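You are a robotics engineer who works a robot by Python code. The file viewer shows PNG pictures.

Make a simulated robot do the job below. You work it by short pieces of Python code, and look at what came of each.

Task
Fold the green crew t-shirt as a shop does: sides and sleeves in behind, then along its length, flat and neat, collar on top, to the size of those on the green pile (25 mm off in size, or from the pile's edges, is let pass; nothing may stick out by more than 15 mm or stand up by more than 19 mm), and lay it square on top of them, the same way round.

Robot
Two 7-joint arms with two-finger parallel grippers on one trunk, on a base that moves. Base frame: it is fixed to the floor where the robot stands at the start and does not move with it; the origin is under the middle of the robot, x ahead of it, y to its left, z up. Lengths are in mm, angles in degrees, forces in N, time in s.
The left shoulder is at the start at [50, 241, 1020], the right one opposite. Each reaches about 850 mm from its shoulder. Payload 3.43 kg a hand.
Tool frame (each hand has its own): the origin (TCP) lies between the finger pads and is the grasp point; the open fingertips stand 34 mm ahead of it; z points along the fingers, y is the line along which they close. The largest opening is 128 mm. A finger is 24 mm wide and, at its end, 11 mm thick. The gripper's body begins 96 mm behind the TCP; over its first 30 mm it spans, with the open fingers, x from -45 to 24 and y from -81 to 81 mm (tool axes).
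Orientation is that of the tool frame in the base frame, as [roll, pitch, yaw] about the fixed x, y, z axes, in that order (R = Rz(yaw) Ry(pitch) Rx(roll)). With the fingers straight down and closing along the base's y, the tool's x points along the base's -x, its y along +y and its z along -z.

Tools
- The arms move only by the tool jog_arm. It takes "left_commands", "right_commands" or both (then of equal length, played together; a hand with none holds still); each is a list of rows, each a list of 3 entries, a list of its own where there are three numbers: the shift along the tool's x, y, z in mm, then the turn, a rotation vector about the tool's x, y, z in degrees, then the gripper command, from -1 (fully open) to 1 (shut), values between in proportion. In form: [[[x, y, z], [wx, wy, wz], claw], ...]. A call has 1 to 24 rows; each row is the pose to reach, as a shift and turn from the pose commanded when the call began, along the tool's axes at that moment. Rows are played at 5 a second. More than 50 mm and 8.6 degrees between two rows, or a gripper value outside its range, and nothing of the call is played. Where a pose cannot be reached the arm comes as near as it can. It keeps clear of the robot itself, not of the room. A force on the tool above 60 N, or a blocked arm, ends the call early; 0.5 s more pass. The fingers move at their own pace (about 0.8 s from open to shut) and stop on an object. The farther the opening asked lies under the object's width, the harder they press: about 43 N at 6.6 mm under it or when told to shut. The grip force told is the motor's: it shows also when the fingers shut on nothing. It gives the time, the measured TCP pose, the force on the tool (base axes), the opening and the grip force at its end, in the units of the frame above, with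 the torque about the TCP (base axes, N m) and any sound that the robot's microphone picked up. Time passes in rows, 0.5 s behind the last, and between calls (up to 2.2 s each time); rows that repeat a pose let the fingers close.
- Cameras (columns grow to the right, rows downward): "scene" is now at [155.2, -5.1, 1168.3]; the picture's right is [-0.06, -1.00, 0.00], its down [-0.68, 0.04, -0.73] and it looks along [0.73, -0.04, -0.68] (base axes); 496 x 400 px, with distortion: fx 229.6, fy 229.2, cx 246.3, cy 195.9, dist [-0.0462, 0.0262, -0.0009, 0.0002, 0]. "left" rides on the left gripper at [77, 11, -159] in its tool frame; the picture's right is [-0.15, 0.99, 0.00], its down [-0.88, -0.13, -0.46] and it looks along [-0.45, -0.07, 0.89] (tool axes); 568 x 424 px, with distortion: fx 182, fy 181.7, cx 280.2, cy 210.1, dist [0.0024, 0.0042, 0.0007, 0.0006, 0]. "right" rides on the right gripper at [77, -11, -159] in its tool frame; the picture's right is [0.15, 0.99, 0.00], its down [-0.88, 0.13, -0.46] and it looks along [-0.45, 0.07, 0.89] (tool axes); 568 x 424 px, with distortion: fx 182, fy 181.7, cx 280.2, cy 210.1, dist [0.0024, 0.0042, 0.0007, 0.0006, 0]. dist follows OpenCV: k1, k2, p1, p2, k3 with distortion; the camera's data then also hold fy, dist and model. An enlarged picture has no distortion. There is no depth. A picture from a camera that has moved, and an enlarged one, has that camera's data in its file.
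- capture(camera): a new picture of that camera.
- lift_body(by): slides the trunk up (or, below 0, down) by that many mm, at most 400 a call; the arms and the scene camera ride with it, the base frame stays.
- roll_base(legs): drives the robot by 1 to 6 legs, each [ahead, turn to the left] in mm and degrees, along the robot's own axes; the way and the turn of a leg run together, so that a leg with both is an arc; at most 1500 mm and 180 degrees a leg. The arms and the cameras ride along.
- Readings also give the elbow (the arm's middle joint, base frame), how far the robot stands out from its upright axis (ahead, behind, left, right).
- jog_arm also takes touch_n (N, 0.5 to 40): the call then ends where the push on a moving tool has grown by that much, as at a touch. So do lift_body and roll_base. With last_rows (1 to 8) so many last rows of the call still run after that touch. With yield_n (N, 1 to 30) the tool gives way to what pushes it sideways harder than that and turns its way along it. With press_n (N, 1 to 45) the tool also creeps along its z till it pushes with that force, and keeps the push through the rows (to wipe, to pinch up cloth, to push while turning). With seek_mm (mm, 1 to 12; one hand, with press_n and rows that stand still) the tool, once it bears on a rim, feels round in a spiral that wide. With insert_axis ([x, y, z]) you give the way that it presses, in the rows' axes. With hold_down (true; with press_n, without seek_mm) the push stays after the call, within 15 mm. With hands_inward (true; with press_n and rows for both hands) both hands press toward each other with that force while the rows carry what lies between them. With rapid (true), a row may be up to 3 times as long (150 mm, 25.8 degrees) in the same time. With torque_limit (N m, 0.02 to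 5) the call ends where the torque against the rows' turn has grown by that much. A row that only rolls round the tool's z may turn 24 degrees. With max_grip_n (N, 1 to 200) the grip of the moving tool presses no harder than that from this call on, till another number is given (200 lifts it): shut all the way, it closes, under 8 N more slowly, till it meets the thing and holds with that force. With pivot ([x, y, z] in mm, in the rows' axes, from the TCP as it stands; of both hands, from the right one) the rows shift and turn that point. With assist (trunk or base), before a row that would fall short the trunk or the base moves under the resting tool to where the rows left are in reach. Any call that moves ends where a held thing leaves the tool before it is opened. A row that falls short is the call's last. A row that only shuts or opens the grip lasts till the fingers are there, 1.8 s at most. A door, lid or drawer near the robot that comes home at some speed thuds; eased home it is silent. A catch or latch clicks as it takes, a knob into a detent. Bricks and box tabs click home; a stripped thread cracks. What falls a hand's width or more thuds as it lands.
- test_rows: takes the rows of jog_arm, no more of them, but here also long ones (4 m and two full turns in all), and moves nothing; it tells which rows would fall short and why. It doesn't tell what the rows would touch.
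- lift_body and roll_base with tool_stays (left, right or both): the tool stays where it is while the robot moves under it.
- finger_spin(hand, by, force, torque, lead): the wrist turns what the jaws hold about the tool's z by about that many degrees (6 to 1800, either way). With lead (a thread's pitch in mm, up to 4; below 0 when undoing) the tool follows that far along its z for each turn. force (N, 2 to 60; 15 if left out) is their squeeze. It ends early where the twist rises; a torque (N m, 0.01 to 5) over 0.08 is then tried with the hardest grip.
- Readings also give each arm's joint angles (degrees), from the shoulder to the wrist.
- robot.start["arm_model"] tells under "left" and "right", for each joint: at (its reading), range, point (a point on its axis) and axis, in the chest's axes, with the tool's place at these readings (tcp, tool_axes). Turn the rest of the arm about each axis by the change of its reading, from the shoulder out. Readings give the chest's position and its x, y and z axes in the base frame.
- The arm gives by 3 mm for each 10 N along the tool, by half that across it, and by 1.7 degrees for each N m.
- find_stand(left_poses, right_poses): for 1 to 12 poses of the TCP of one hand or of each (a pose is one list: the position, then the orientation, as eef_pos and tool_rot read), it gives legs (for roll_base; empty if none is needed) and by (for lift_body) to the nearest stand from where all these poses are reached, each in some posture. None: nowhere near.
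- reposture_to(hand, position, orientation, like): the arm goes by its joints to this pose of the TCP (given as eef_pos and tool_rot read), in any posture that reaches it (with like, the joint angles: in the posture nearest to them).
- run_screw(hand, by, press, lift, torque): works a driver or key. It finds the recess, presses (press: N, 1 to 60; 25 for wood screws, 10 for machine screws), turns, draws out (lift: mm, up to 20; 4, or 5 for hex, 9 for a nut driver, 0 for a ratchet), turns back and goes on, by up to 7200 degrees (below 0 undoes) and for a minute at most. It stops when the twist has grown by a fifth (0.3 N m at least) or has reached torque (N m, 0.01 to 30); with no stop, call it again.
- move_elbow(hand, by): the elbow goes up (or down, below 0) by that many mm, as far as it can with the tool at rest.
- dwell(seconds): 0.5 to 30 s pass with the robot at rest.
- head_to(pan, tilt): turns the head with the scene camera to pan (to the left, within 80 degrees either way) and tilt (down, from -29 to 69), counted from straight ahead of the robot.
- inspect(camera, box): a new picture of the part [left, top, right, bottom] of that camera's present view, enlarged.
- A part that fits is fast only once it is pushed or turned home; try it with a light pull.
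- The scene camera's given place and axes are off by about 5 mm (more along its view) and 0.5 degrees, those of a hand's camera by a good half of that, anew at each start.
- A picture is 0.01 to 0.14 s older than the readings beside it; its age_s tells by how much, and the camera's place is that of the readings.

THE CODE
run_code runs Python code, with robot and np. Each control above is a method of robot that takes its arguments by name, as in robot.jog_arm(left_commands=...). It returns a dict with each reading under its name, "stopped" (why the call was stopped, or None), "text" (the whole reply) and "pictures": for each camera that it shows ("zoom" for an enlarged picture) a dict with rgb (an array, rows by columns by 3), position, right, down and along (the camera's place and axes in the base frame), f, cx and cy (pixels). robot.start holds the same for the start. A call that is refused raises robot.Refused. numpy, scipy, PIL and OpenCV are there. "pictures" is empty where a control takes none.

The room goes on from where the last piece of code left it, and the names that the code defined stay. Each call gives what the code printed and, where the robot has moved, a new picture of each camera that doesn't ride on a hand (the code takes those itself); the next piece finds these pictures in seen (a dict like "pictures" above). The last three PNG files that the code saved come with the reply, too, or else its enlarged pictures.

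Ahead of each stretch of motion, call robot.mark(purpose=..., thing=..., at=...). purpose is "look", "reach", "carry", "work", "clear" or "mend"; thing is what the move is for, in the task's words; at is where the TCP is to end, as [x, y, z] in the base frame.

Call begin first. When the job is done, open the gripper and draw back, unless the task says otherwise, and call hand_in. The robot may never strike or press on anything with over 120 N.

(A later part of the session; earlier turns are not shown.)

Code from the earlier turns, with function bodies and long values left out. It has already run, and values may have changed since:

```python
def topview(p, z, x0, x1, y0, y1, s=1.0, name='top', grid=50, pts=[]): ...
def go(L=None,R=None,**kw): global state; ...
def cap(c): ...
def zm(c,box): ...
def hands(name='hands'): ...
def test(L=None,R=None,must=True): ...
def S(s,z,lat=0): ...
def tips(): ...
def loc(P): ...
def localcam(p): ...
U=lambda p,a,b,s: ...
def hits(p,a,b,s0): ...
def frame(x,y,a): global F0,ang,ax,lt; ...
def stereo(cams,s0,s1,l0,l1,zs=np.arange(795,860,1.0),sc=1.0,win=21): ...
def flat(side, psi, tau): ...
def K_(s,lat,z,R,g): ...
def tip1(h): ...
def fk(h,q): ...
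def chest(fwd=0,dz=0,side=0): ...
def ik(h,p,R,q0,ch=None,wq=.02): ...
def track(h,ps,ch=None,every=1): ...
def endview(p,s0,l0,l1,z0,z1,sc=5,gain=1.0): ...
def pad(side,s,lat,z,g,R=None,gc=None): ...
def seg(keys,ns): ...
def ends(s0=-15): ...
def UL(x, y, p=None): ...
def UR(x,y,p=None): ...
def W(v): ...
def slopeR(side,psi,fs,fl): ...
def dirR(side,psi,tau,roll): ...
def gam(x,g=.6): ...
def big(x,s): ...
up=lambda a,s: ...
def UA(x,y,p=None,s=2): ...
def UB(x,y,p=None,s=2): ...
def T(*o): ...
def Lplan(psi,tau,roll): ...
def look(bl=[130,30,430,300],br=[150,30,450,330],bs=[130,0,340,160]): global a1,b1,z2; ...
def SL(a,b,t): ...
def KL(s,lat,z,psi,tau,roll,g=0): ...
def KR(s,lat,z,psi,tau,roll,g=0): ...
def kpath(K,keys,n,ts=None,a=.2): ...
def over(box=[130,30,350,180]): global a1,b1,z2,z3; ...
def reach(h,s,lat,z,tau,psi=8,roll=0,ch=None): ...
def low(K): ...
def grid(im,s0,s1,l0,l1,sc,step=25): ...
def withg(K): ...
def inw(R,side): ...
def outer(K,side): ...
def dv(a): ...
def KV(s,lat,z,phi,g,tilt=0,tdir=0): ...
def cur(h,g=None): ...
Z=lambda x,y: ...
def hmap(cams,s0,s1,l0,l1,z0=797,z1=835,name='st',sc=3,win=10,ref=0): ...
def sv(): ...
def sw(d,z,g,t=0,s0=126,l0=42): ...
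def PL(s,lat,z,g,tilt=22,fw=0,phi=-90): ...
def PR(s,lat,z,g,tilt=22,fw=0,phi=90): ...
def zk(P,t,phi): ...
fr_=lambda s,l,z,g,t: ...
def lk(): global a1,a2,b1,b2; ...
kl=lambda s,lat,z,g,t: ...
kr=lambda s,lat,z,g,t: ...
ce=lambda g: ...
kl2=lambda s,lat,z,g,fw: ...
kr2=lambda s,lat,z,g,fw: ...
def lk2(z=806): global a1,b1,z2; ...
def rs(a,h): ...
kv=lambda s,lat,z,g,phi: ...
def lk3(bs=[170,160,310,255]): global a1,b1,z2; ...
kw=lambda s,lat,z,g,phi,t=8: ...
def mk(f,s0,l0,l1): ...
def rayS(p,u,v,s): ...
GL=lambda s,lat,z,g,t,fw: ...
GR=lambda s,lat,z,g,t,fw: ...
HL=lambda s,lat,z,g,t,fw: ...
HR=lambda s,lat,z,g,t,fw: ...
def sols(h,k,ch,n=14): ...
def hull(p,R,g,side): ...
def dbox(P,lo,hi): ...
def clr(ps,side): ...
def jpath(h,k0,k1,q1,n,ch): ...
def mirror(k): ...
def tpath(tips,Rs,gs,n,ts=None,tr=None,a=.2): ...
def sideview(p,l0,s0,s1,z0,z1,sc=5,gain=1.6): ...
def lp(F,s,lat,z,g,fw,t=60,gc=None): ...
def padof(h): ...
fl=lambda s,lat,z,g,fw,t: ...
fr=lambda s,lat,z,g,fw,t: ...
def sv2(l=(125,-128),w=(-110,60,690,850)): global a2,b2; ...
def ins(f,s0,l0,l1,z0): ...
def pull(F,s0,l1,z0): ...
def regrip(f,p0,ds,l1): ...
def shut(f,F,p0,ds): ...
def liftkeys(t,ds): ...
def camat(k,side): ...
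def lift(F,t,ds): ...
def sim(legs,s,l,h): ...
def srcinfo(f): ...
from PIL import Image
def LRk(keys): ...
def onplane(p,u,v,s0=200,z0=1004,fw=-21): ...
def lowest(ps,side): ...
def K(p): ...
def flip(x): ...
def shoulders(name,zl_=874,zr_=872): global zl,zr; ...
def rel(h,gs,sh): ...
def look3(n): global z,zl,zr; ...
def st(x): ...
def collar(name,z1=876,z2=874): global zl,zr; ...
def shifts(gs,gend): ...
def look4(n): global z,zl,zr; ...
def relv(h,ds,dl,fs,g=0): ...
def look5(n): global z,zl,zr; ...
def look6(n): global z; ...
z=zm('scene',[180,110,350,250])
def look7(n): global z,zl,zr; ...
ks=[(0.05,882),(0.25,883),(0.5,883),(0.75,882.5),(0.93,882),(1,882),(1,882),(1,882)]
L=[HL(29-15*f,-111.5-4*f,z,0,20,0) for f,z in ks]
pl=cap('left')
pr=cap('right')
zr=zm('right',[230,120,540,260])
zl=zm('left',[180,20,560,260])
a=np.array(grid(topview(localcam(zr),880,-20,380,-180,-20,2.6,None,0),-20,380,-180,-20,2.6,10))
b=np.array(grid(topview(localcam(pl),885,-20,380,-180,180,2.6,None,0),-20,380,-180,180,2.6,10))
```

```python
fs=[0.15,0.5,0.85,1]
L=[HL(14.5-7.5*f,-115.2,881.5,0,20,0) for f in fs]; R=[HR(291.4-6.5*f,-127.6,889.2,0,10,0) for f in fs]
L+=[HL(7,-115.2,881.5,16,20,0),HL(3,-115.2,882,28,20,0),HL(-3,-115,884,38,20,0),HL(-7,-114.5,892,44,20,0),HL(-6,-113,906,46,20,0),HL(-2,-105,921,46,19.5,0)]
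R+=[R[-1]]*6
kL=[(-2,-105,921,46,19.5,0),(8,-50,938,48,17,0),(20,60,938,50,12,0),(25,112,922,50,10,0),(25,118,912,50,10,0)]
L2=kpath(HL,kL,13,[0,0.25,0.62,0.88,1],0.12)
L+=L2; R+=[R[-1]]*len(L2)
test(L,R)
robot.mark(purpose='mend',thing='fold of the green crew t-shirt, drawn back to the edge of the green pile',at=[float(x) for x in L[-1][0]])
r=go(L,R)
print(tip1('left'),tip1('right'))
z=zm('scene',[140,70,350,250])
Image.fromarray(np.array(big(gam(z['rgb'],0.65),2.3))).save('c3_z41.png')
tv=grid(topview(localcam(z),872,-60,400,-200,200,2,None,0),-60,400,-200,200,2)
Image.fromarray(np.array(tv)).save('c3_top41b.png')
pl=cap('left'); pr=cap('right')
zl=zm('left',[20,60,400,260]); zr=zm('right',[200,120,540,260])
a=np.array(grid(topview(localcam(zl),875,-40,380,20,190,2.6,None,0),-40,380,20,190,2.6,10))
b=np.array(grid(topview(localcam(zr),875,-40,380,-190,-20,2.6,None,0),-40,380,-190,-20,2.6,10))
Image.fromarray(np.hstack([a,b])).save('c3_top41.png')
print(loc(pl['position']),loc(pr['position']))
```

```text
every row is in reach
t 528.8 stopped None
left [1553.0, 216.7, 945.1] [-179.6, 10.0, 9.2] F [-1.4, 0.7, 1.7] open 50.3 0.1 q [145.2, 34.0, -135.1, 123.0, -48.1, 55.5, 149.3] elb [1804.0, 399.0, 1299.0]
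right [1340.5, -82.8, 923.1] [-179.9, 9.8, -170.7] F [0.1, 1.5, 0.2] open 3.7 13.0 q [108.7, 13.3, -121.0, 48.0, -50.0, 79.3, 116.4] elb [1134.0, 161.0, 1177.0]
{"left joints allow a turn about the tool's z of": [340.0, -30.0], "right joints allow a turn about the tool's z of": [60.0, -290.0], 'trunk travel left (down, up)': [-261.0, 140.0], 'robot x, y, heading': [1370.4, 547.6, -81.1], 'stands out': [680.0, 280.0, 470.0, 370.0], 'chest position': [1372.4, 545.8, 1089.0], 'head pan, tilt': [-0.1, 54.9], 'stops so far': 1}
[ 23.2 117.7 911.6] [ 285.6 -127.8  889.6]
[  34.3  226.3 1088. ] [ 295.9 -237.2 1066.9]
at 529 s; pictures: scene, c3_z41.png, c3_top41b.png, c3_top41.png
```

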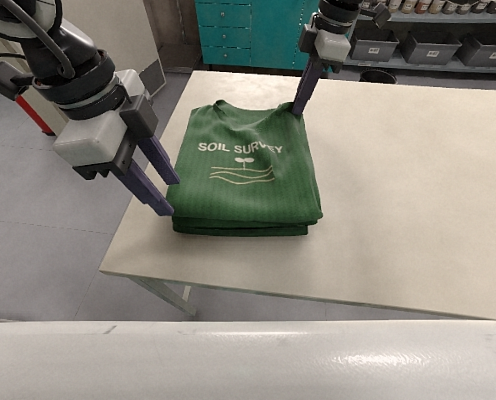

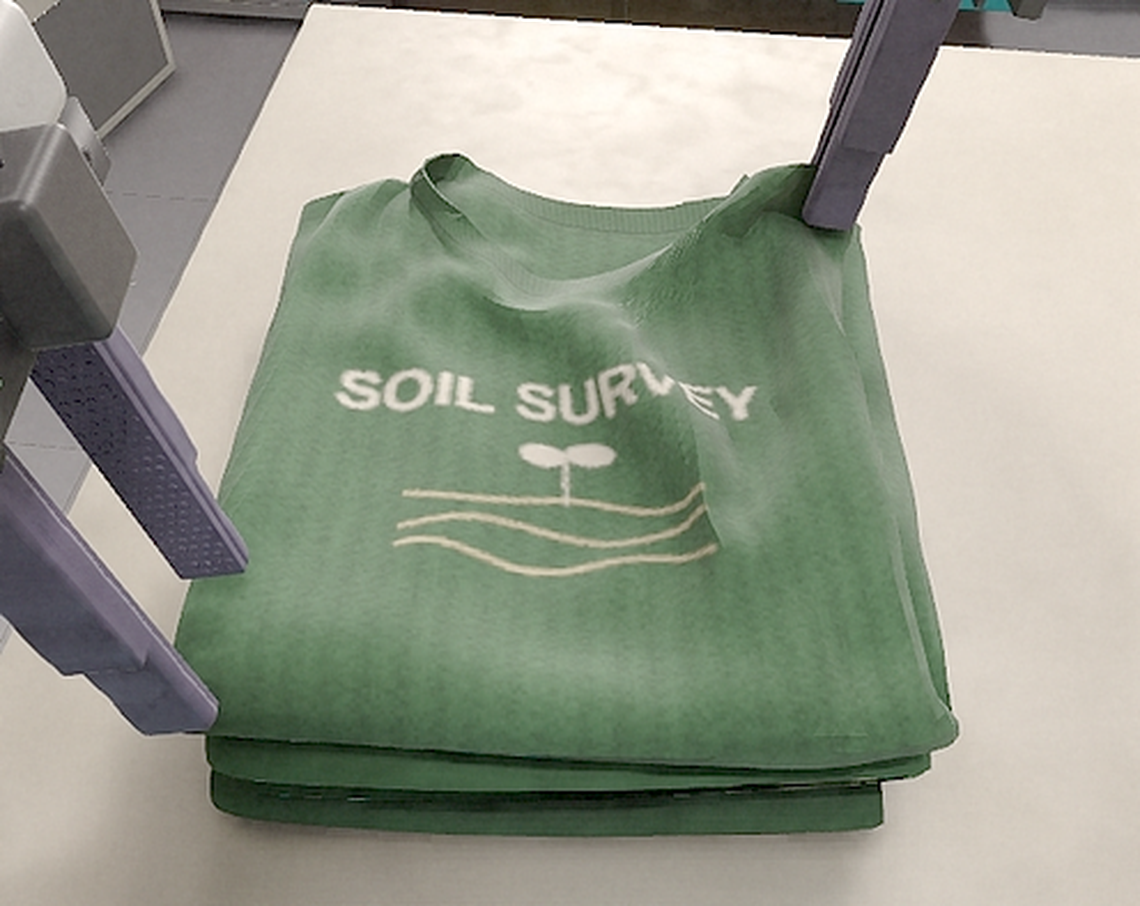

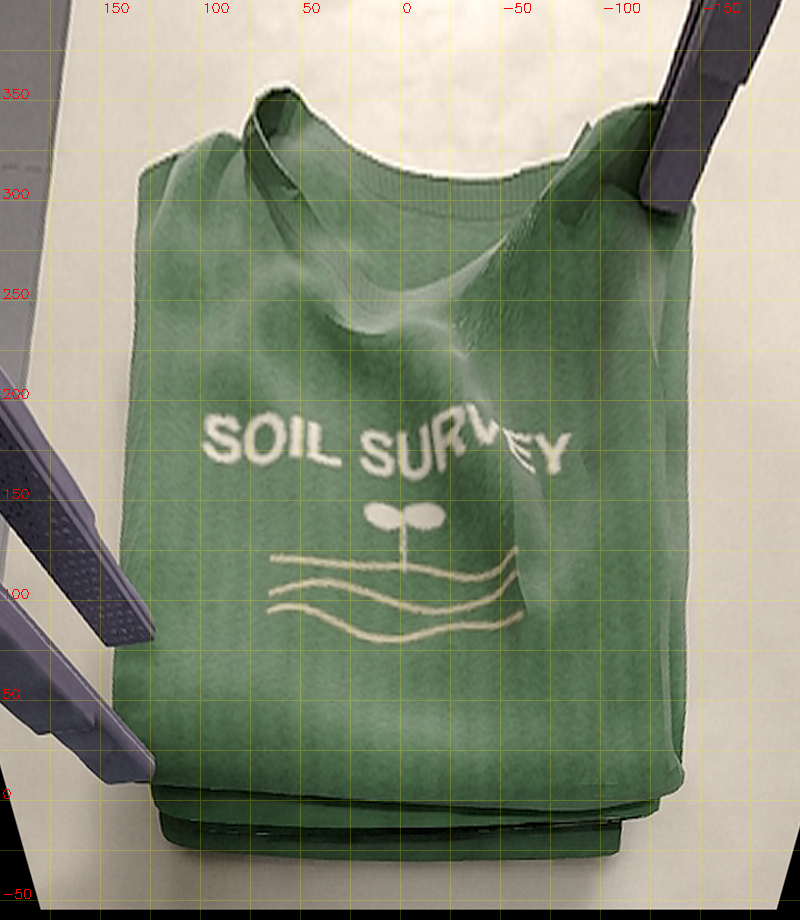

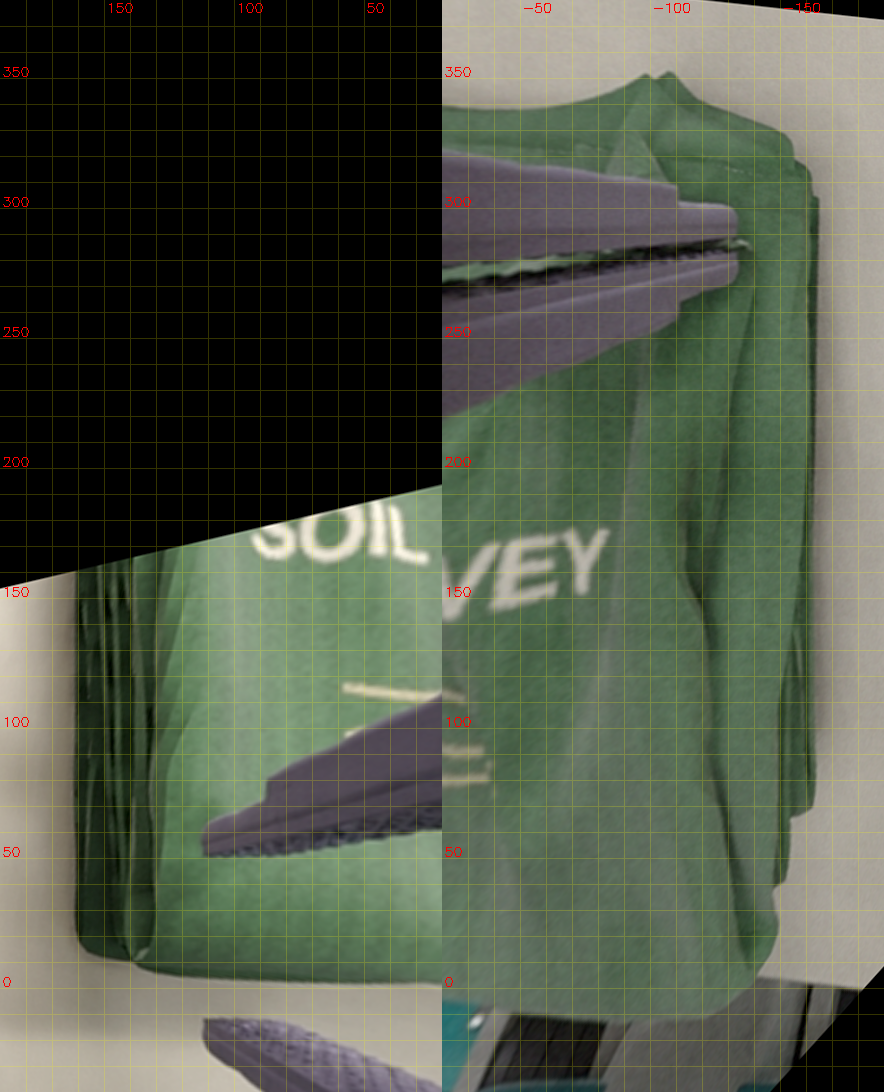

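```python
ks=[(20,906,44),(15,898,38),(12,889,35),(11,880,35),(11,873,35),(11,870,35),(11,870,29),(13.5,870,23),(16.5,870,17),(19.5,870,11),(22,870,5),(23.5,870,0),(24,870,0),(24,870,0)]
L=[HL(s,118,z,g,10,0) for s,z,g in ks]
test(L,None)
robot.mark(purpose='mend',thing='left end of the fold of the green crew t-shirt',at=[float(x) for x in L[-1][0]])
r=go(L,None)
print(tip1('left'),tip1('right'))
zl=zm('left',[170,110,400,250])
Image.fromarray(np.array(big(gam(zl['rgb'],0.7),2))[::-1,::-1].copy()).save('c3_l42.png')
```

```text
every row is in reach
t 532.2 stopped None
left [1553.2, 216.5, 904.0] [180.0, 9.9, 9.1] F [-0.6, 3.7, 1.6] open 1.7 0.2 q [141.4, 31.9, -138.7, 125.2, -53.8, 48.2, 152.0] elb [1797.0, 380.0, 1291.0]
right [1340.5, -82.7, 923.1] [-179.9, 9.8, -170.7] F [0.1, 1.5, 0.1] open 3.7 12.2 q [108.7, 13.3, -121.0, 48.0, -50.0, 79.3, 116.4] elb [1134.0, 161.0, 1177.0]
{"left joints allow a turn about the tool's z of": [340.0, -30.0], 'trunk travel left (down, up)': [-261.0, 140.0], 'robot x, y, heading': [1370.4, 547.6, -81.1], 'stands out': [680.0, 280.0, 460.0, 370.0], 'chest position': [1372.4, 545.9, 1089.0], 'head pan, tilt': [-0.1, 54.9], 'stops so far': 1}
[ 23.6 117.9 870.5] [ 285.5 -127.8  889.6]
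at 532 s; pictures: scene, c3_l42.png
```

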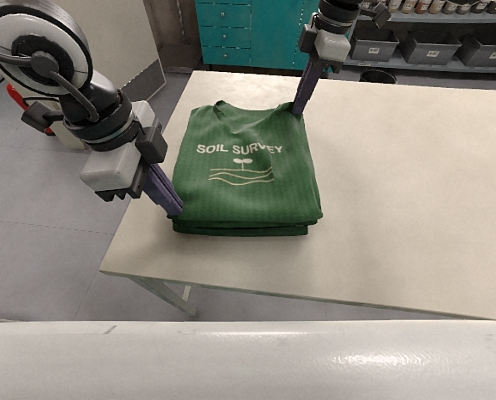

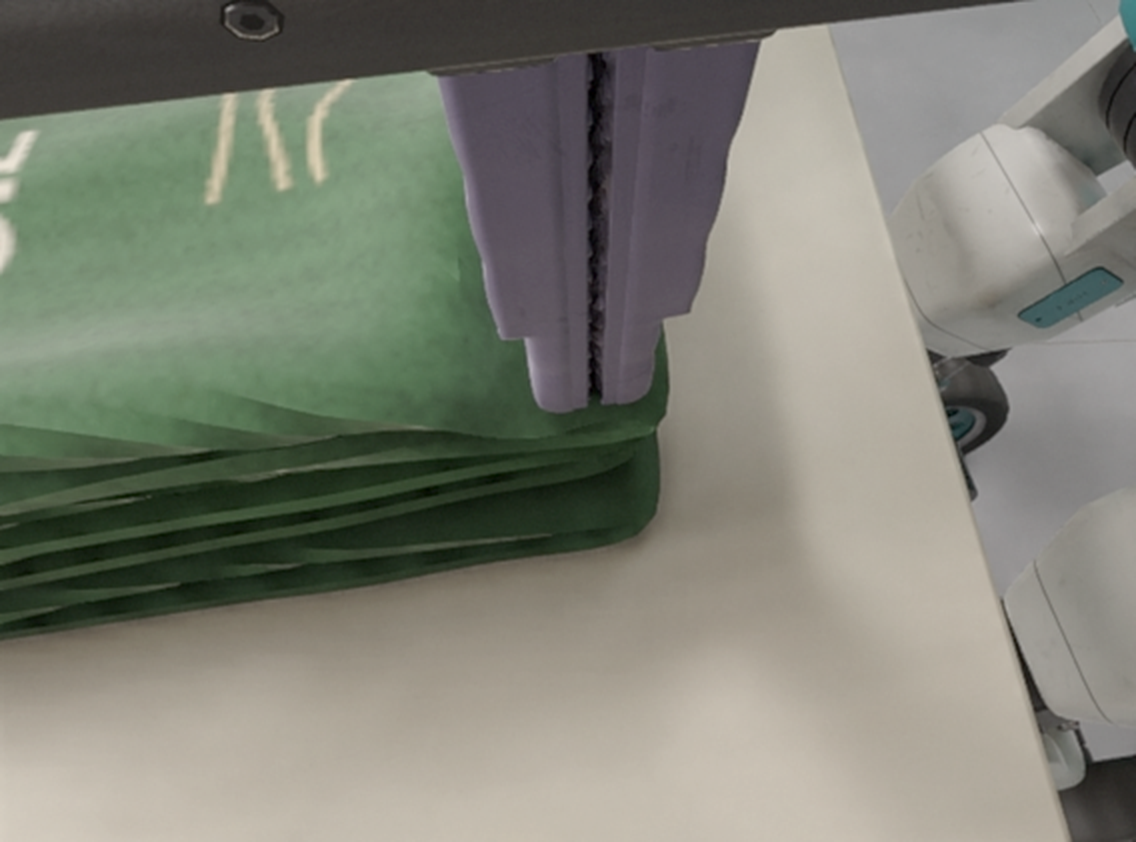

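```python
ks=[(23,879,8,9,2),(21,890,22,8,6),(17,896,33,6,10),(13.5,893,34,4.5,13),(13,883,34,4,14),(13.5,873,34,4,14),(13.5,867.5,34,4,14),(13.5,866,34,4,14)]
gs=[29,24,19,14,9,4,0,0,0]; lag=[34]+gs[:-1]
for g,gl_ in zip(gs,lag):
    d=(34-max(gl_,7))/2
    ks.append((13.5+d*np.cos(np.radians(14)),866+d*np.sin(np.radians(14))*0.8,g,4,14))
L=[HL(s,116,z,g,t,fw) for s,z,g,t,fw in ks]
test(L,None)
r=go(L,None)
print(tip1('left'),tip1('right'))
zl=zm('left',[170,110,400,250])
Image.fromarray(np.array(big(gam(zl['rgb'],0.7),2))[::-1,::-1].copy()).save('c3_l43.png')
z=zm('scene',[140,70,350,250])
tv=grid(topview(localcam(z),872,-60,400,-200,200,2,None,0),-60,400,-200,200,2)
Image.fromarray(np.array(tv)).save('c3_top43b.png')
```

```text
every row is in reach
t 536.1 stopped None
left [1547.3, 220.0, 901.6] [166.2, 4.0, 8.2] F [-0.4, 4.2, 1.9] open 2.4 14.1 q [155.4, 13.8, -146.9, 135.7, -63.7, 29.2, 170.3] elb [1704.0, 405.0, 1359.0]
right [1340.4, -82.7, 923.1] [-179.9, 9.8, -170.7] F [-0.7, 0.7, 0.4] open 3.7 12.5 q [108.7, 13.4, -121.0, 48.1, -50.0, 79.2, 116.5] elb [1134.0, 161.0, 1178.0]
{"left joints allow a turn about the tool's z of": [350.0, 0.0], 'trunk travel left (down, up)': [-261.0, 140.0], 'robot x, y, heading': [1370.4, 547.6, -81.1], 'stands out': [680.0, 280.0, 370.0, 370.0], 'chest position': [1372.4, 545.9, 1089.9], 'head pan, tilt': [-0.1, 54.9], 'stops so far': 1, 'left_mean force': [-0.14, 4.27, 2.01], 'right_mean force': [-0.66, 0.67, 0.39]}
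[ 27.3 116.1 868.7] [ 285.5 -127.9  889.6]
at 536 s; pictures: scene, c3_l43.png, c3_top43b.png
```

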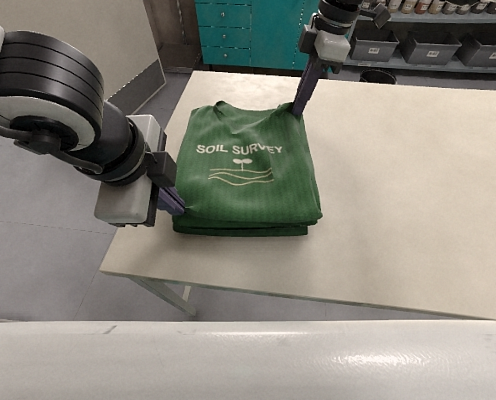

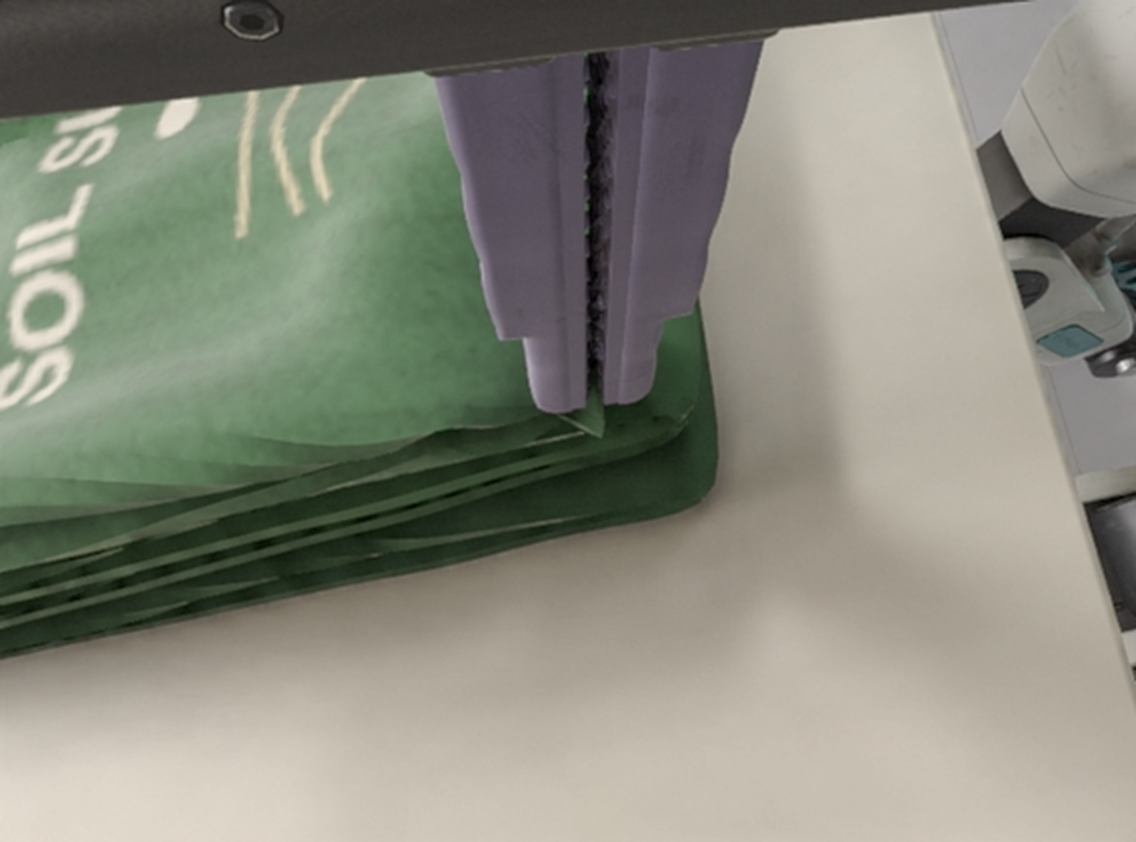

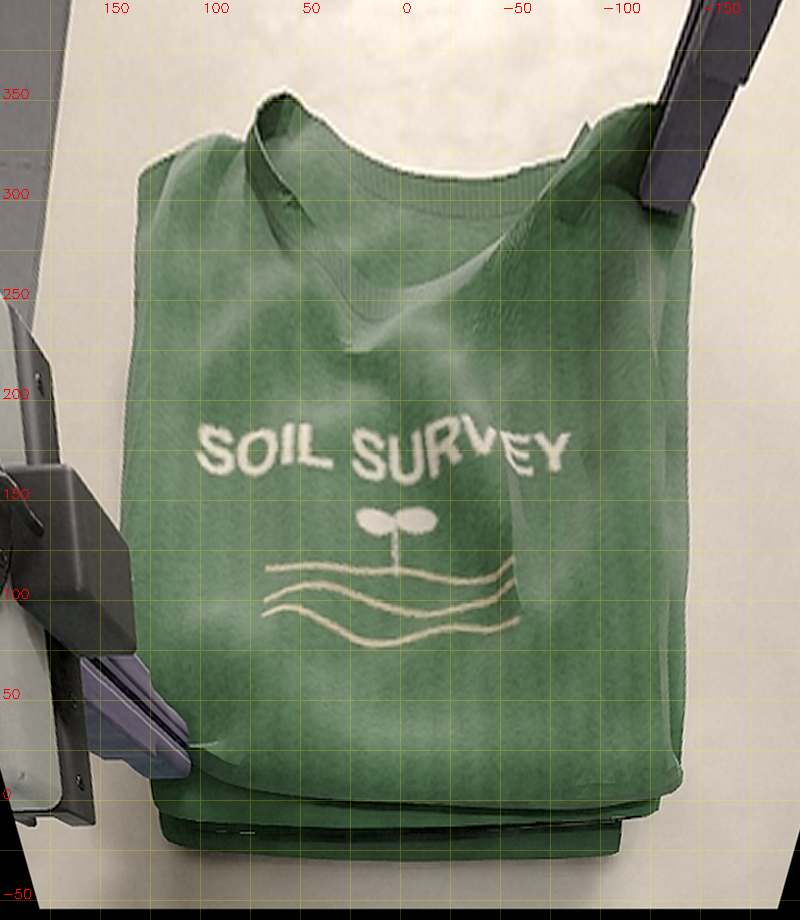

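```python
fs=[0.04,0.15,0.33,0.55,0.76,0.92,1]
zz=[871,873.5,874.5,874.5,874.5,874.5,874.5]
L=[HL(27.3-17*f,116+2*f,z,0,4+6*f,14-12*f) for f,z in zip(fs,zz)]
R=[HR(285.5+1*f,-127.8+7*f,889.6,0,10,0) for f in fs]
test(L,R)
robot.mark(purpose='mend',thing='left end of the fold of the green crew t-shirt, drawn back',at=[float(x) for x in L[-1][0]])
r=go(L,R)
print(tip1('left'),tip1('right'))
def look8(n):
    global zl,zr,z
    z=zm('scene',[140,70,350,250])
    Image.fromarray(np.array(big(gam(z['rgb'],0.65),2.3))).save('c3_z%d.png'%n)
    tv=grid(topview(localcam(z),872,-60,400,-200,200,2,None,0),-60,400,-200,200,2)
    Image.fromarray(np.array(tv)).save('c3_top%db.png'%n)
    pl=cap('left'); pr=cap('right')
    a=np.array(grid(topview(localcam(pl),875,-40,380,20,190,2.6,None,0),-40,380,20,190,2.6,10))
    b=np.array(grid(topview(localcam(pr),875,-40,380,-190,-20,2.6,None,0),-40,380,-190,-20,2.6,10))
    Image.fromarray(np.hstack([a,b])).save('c3_top%d.png'%n)
    print(loc(pl['position']),loc(pr['position']))
look8(44)
```

```text
every row is in reach
t 537.9 stopped None
left [1550.9, 231.6, 907.5] [177.6, 10.0, 8.6] F [-0.5, 1.3, 1.5] open 2.4 13.4 q [148.0, 28.7, -143.4, 130.3, -51.8, 41.7, 152.3] elb [1781.0, 398.0, 1317.0]
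right [1347.4, -82.6, 923.5] [-179.9, 10.3, -171.2] F [-0.1, 1.9, 0.3] open 3.7 12.9 q [108.4, 12.7, -120.7, 47.4, -49.7, 79.1, 117.1] elb [1138.0, 160.0, 1177.0]
{"left joints allow a turn about the tool's z of": [340.0, -20.0], "right joints allow a turn about the tool's z of": [60.0, -290.0], 'trunk travel left (down, up)': [-261.0, 140.0], 'robot x, y, heading': [1370.4, 547.6, -81.1], 'stands out': [680.0, 280.0, 450.0, 370.0], 'chest position': [1372.5, 545.9, 1089.9], 'head pan, tilt': [-0.1, 54.9], 'stops so far': 1}
[  9.7 118.  874. ] [ 286.5 -120.7  890. ]
[  12.6  226.5 1051. ] [ 296.1 -231.8 1066.3]
at 538 s; pictures: scene, c3_z44.png, c3_top44b.png, c3_top44.png
```

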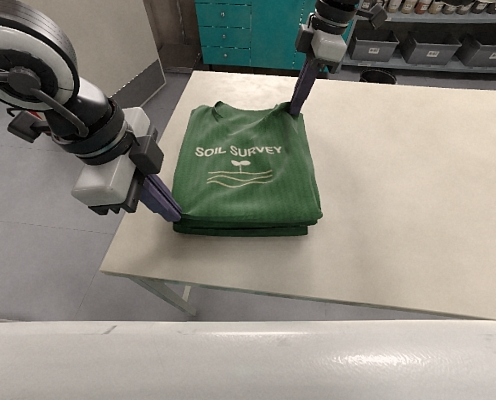

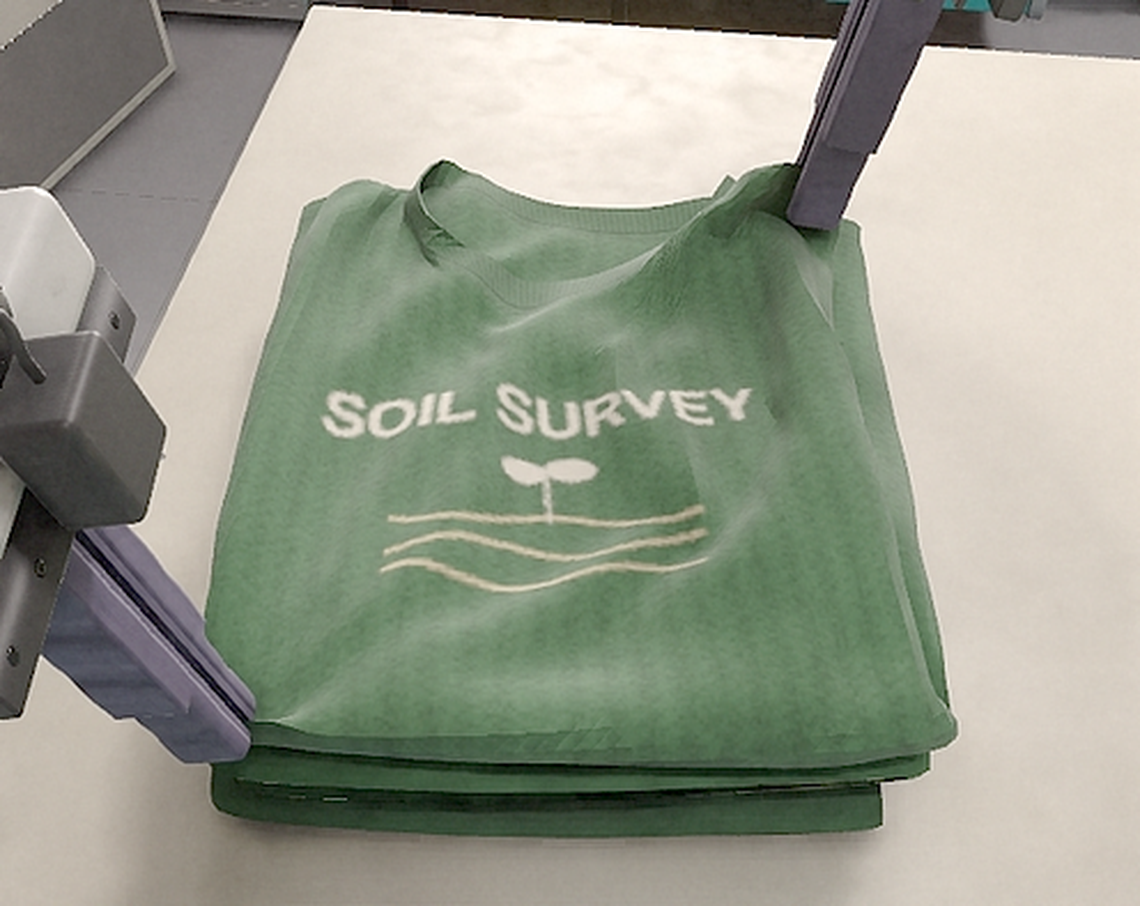

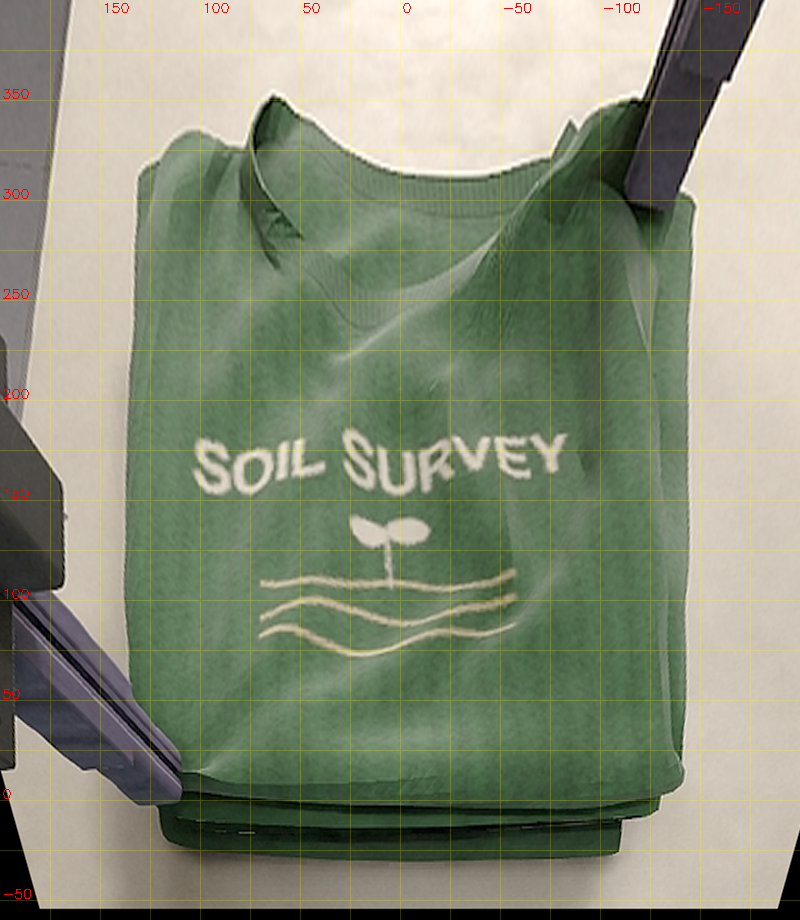

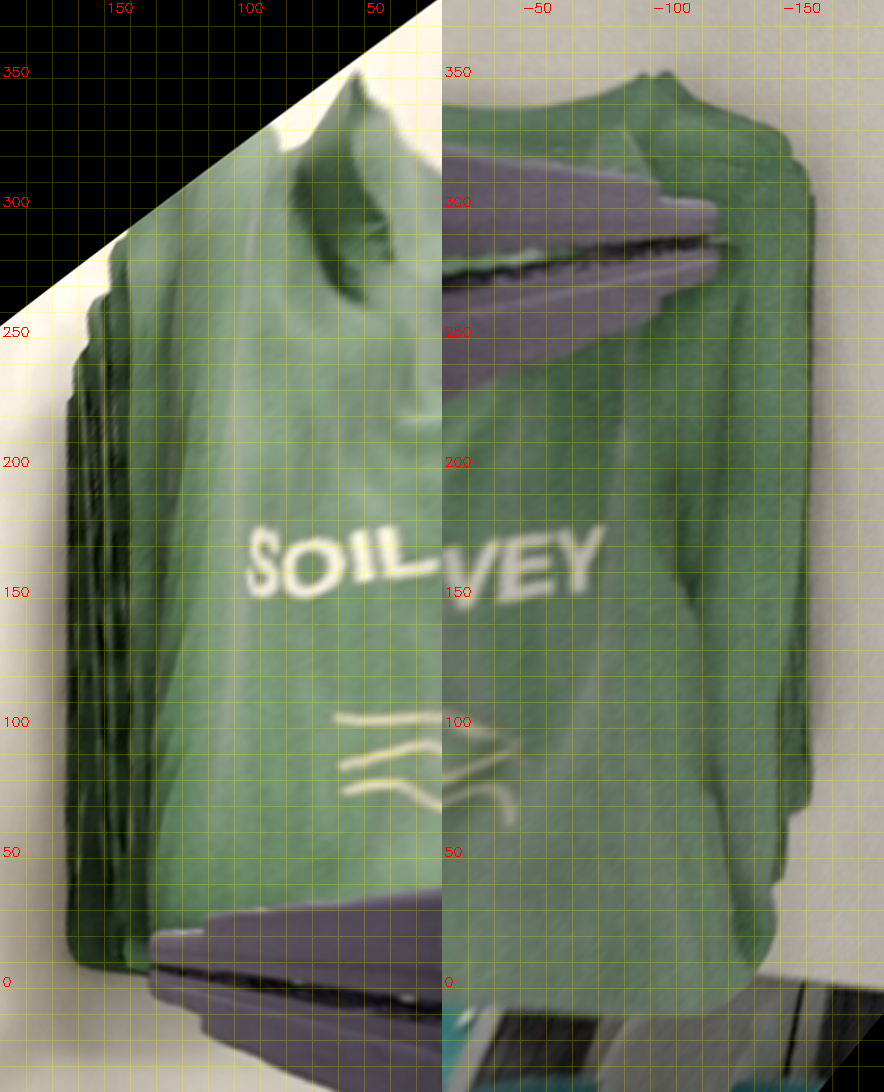

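```python
fs=[0.1,0.35,0.65,0.9,1]
L=[HL(9.7-12*f,118+4*f,874-2*f,0,10+3*f,2-4*f) for f in fs]
test(L,None)
r=go(L,None)
print(tip1('left'),tip1('right'))
look8(45)
```

```text
every row is in reach
t 539.3 stopped None
left [1555.1, 241.2, 905.3] [-177.9, 12.8, 9.6] F [-2.2, -0.2, 2.3] open 2.4 14.1 q [143.5, 36.1, -140.4, 129.4, -52.0, 47.3, 150.2] elb [1815.0, 398.0, 1287.0]
right [1347.3, -82.6, 922.9] [-179.9, 10.3, -171.2] F [-0.8, 0.7, 0.5] open 3.7 11.8 q [108.4, 12.7, -120.7, 47.4, -49.7, 79.1, 117.1] elb [1138.0, 160.0, 1176.0]
{"left joints allow a turn about the tool's z of": [340.0, -30.0], 'trunk travel left (down, up)': [-261.0, 140.0], 'robot x, y, heading': [1370.4, 547.6, -81.1], 'stands out': [680.0, 280.0, 480.0, 370.0], 'chest position': [1372.3, 545.8, 1089.0], 'head pan, tilt': [-0.1, 54.9], 'stops so far': 1}
[ -1.6 122.  872.2] [ 286.5 -120.8  889.4]
[  14.5  239.2 1042.6] [ 296.1 -231.8 1065.6]
at 539 s; pictures: scene, c3_z45.png, c3_top45b.png, c3_top45.png
```

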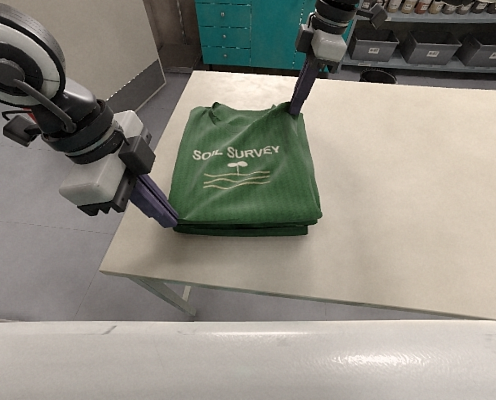

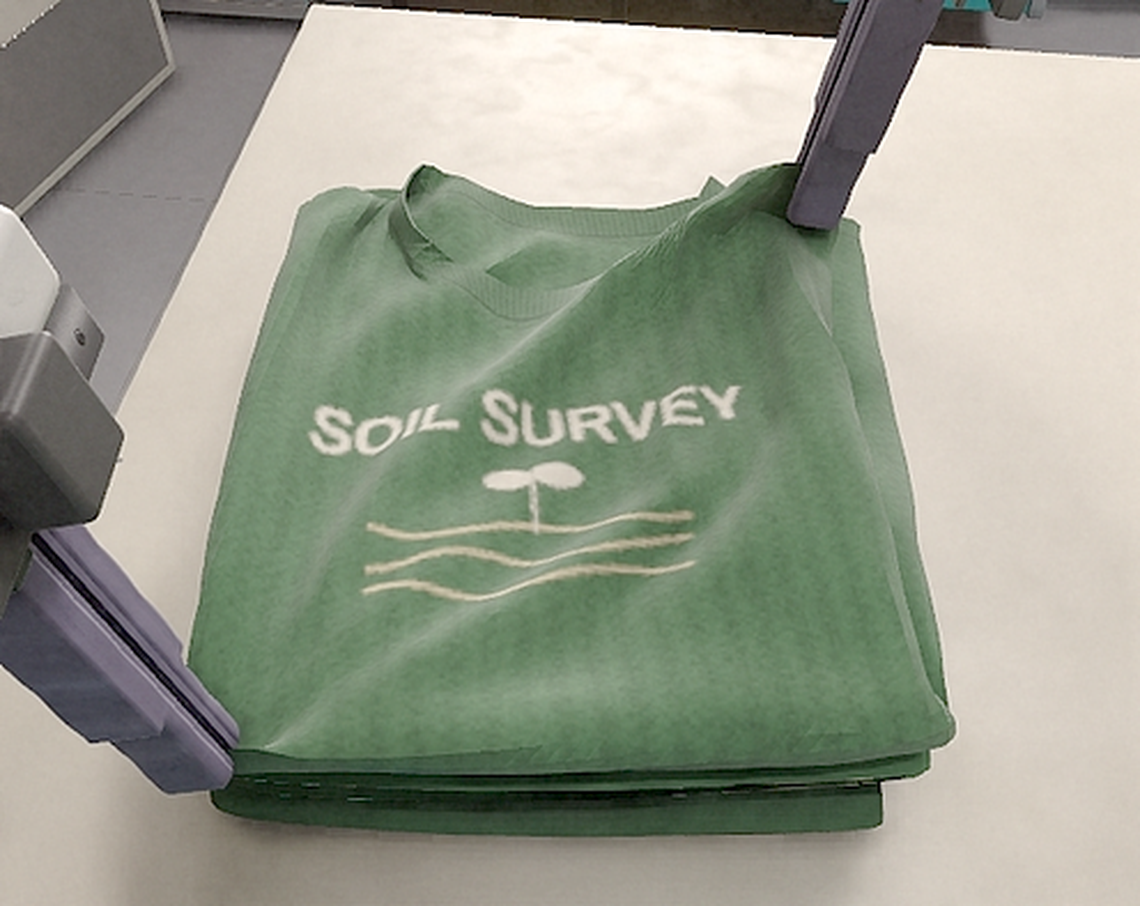

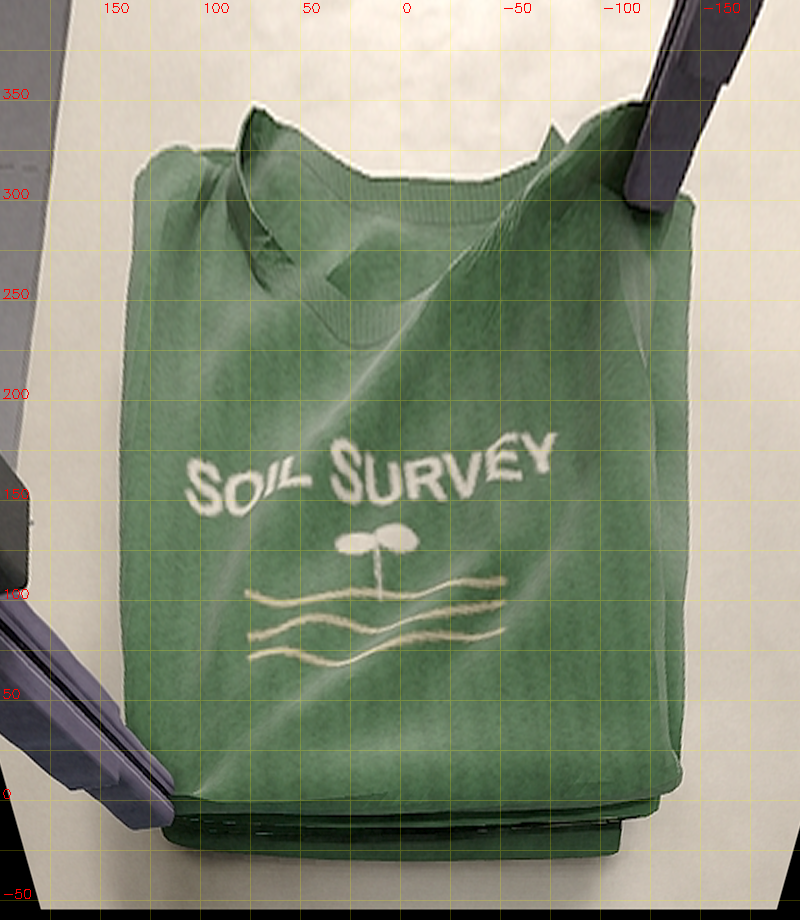

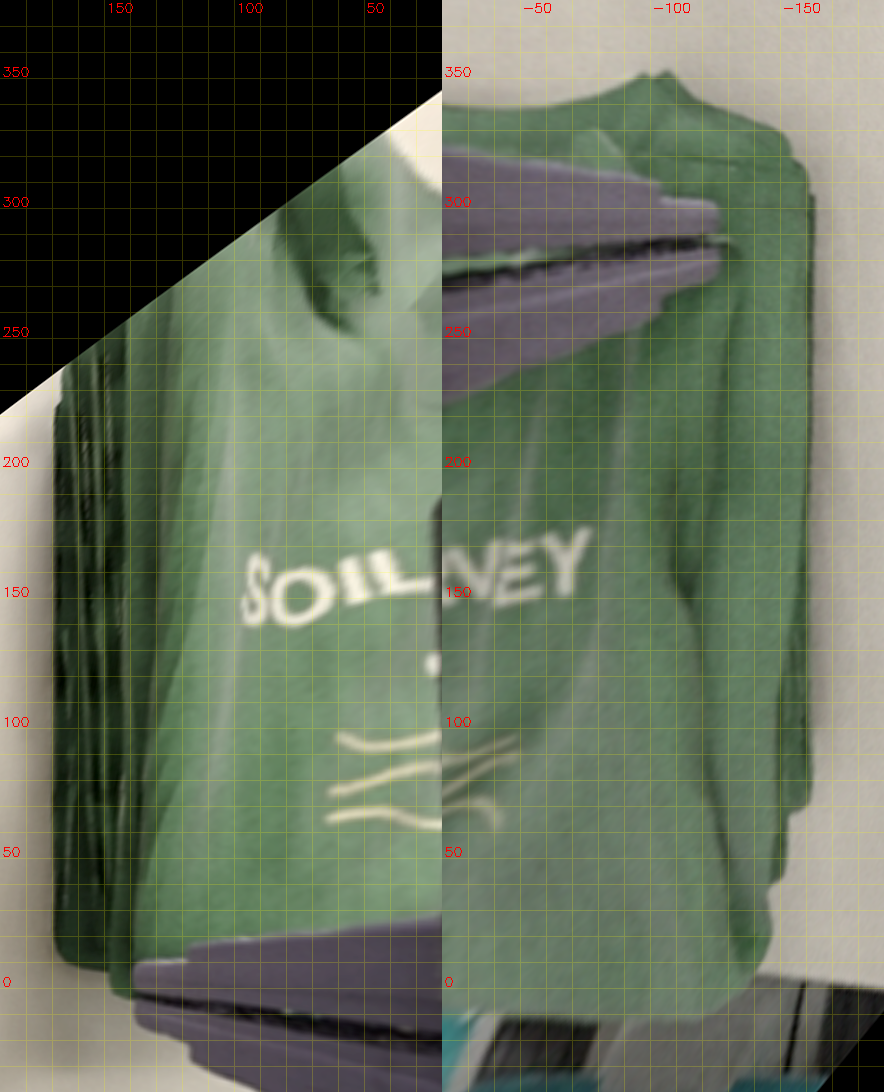

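```python
L=[HL(-1.6,122,872.5,14,13,-2),HL(-3,122,874,26,13,-2),HL(-6,122,882,36,13,-2),HL(-4,122,897,42,13,-2),HL(6,122,913,44,12.5,-2)]
kL=[(6,122,913,44,12.5,-2),(70,121,935,45,12,-1),(220,117,940,45,10.5,0),(285,114,928,45,10,0),(292,113,918,45,10,0)]
L+=kpath(HL,kL,14,[0,0.24,0.64,0.9,1],0.12)
test(L,None)
robot.mark(purpose='mend',thing='left shoulder corner of the green crew t-shirt',at=[float(x) for x in L[-1][0]])
r=go(L,None)
print(tip1('left'),tip1('right'))
look8(46)
```

```text
every row is in reach
t 543.5 stopped None
left [1591.3, -49.4, 950.1] [-179.9, 10.0, 9.2] F [-1.2, 2.7, 1.7] open 45.6 0.1 q [110.6, 9.0, -124.4, 41.0, -44.3, 82.8, 113.9] elb [1697.0, 250.0, 1187.0]
right [1347.4, -82.6, 923.1] [-179.9, 10.3, -171.2] F [0.7, -0.1, -0.3] open 3.7 12.2 q [108.4, 12.7, -120.7, 47.4, -49.7, 79.1, 117.1] elb [1138.0, 160.0, 1176.0]
{"left joints allow a turn about the tool's z of": [290.0, -60.0], 'trunk travel left (down, up)': [-261.0, 140.0], 'robot x, y, heading': [1370.4, 547.6, -81.1], 'stands out': [690.0, 280.0, 350.0, 370.0], 'chest position': [1372.4, 545.8, 1089.5], 'head pan, tilt': [-0.1, 54.9], 'stops so far': 1}
[292.2 113.4 916.6] [ 286.5 -120.7  889.6]
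[ 302.2  222.2 1093. ] [ 296.2 -231.6 1065.9]
at 544 s; pictures: scene, c3_z46.png, c3_top46b.png, c3_top46.png
```

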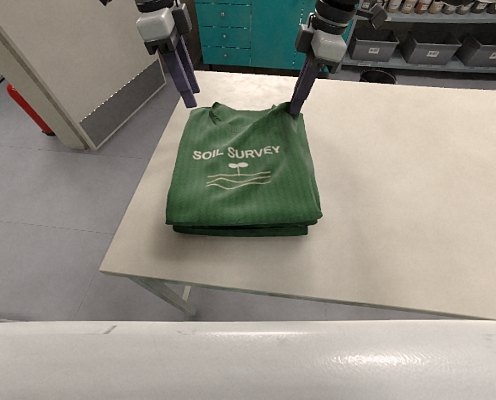

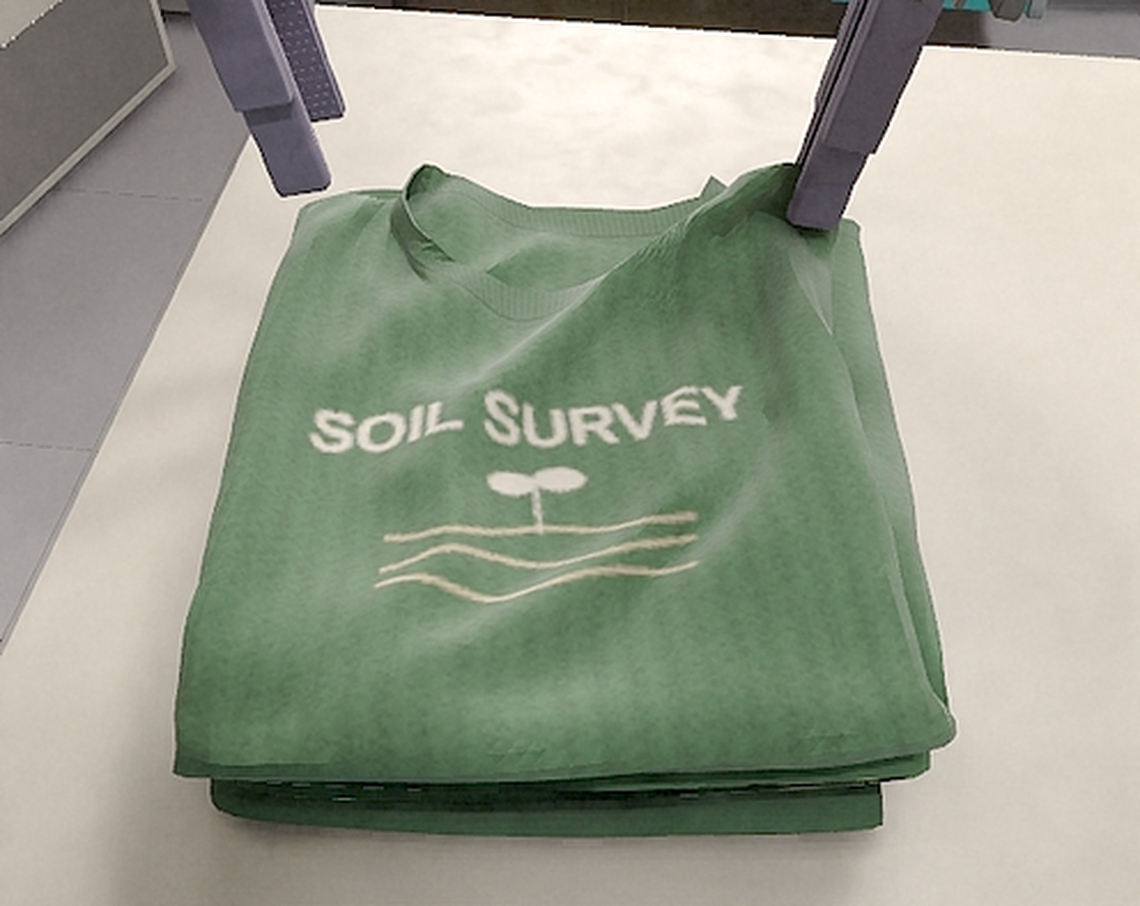

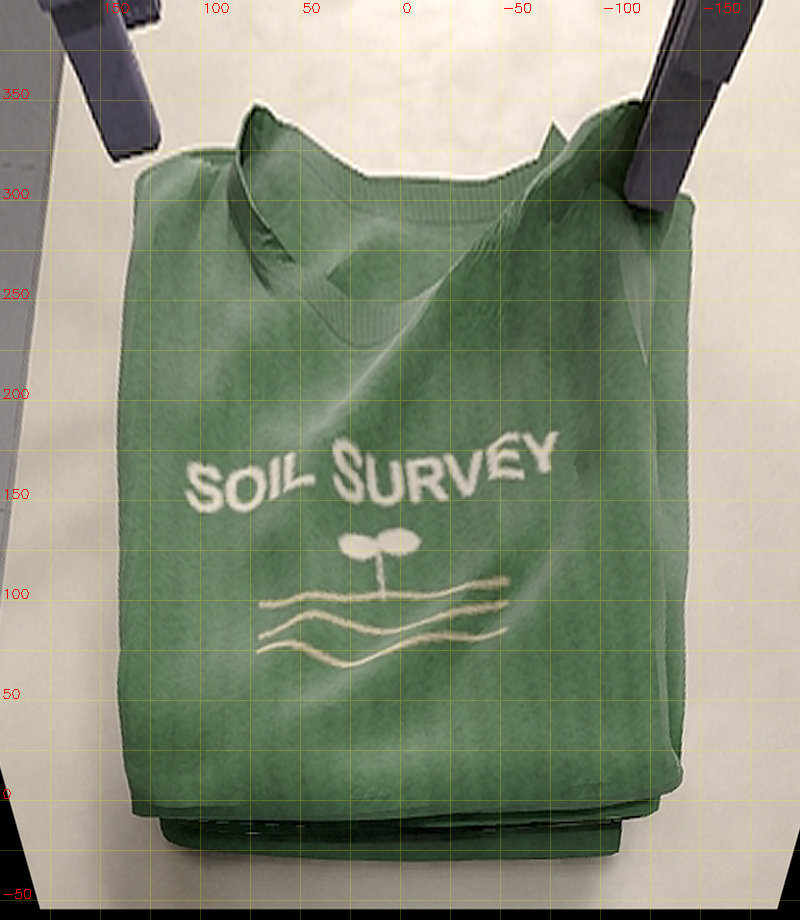

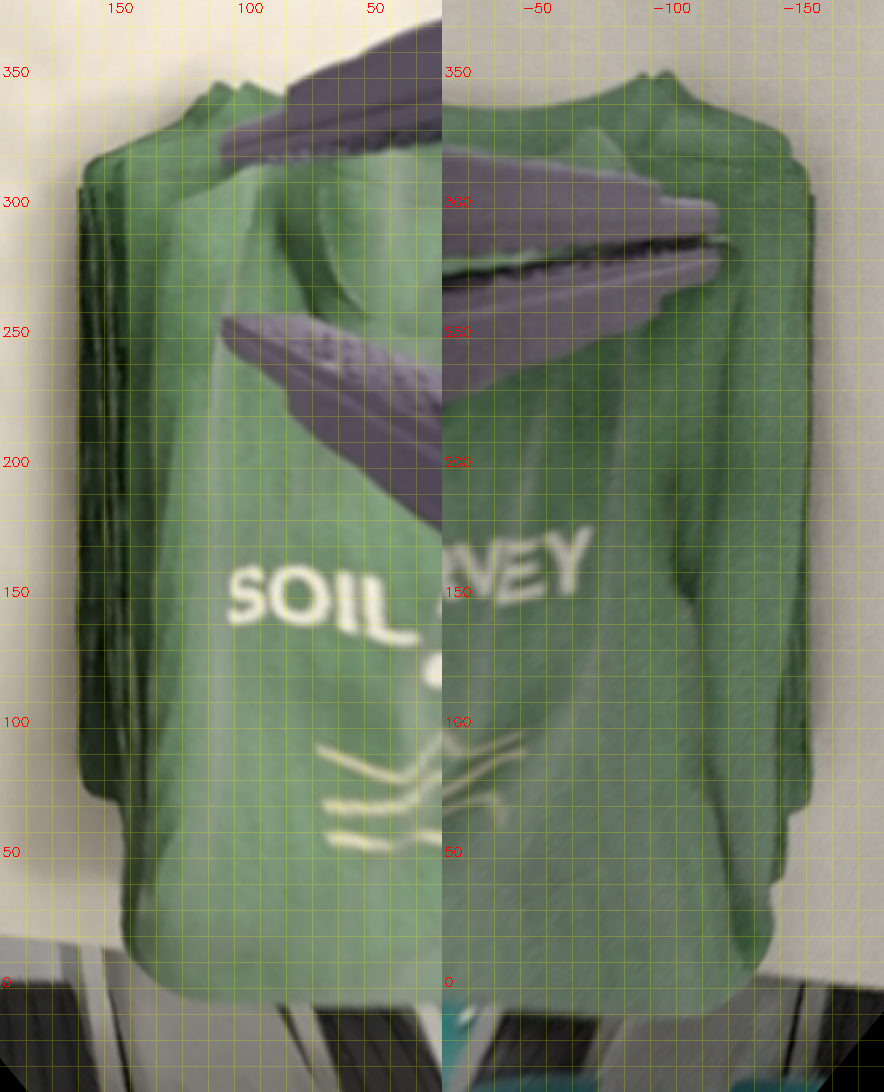

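```python
collar('c3_top47',872,872)
zl=zm('left',[240,95,360,200])
Image.fromarray(st(np.array(big(gam(zl['rgb'],0.8),2)))[::-1,::-1].copy()).save('c3_z47.png')
z=zm('scene',[180,85,310,140])
Image.fromarray(np.array(big(gam(z['rgb'],0.6),2.5))).save('c3_z47s.png')
```

```text
at 544 s; pictures: c3_top47.png, c3_z47.png, c3_z47s.png
```

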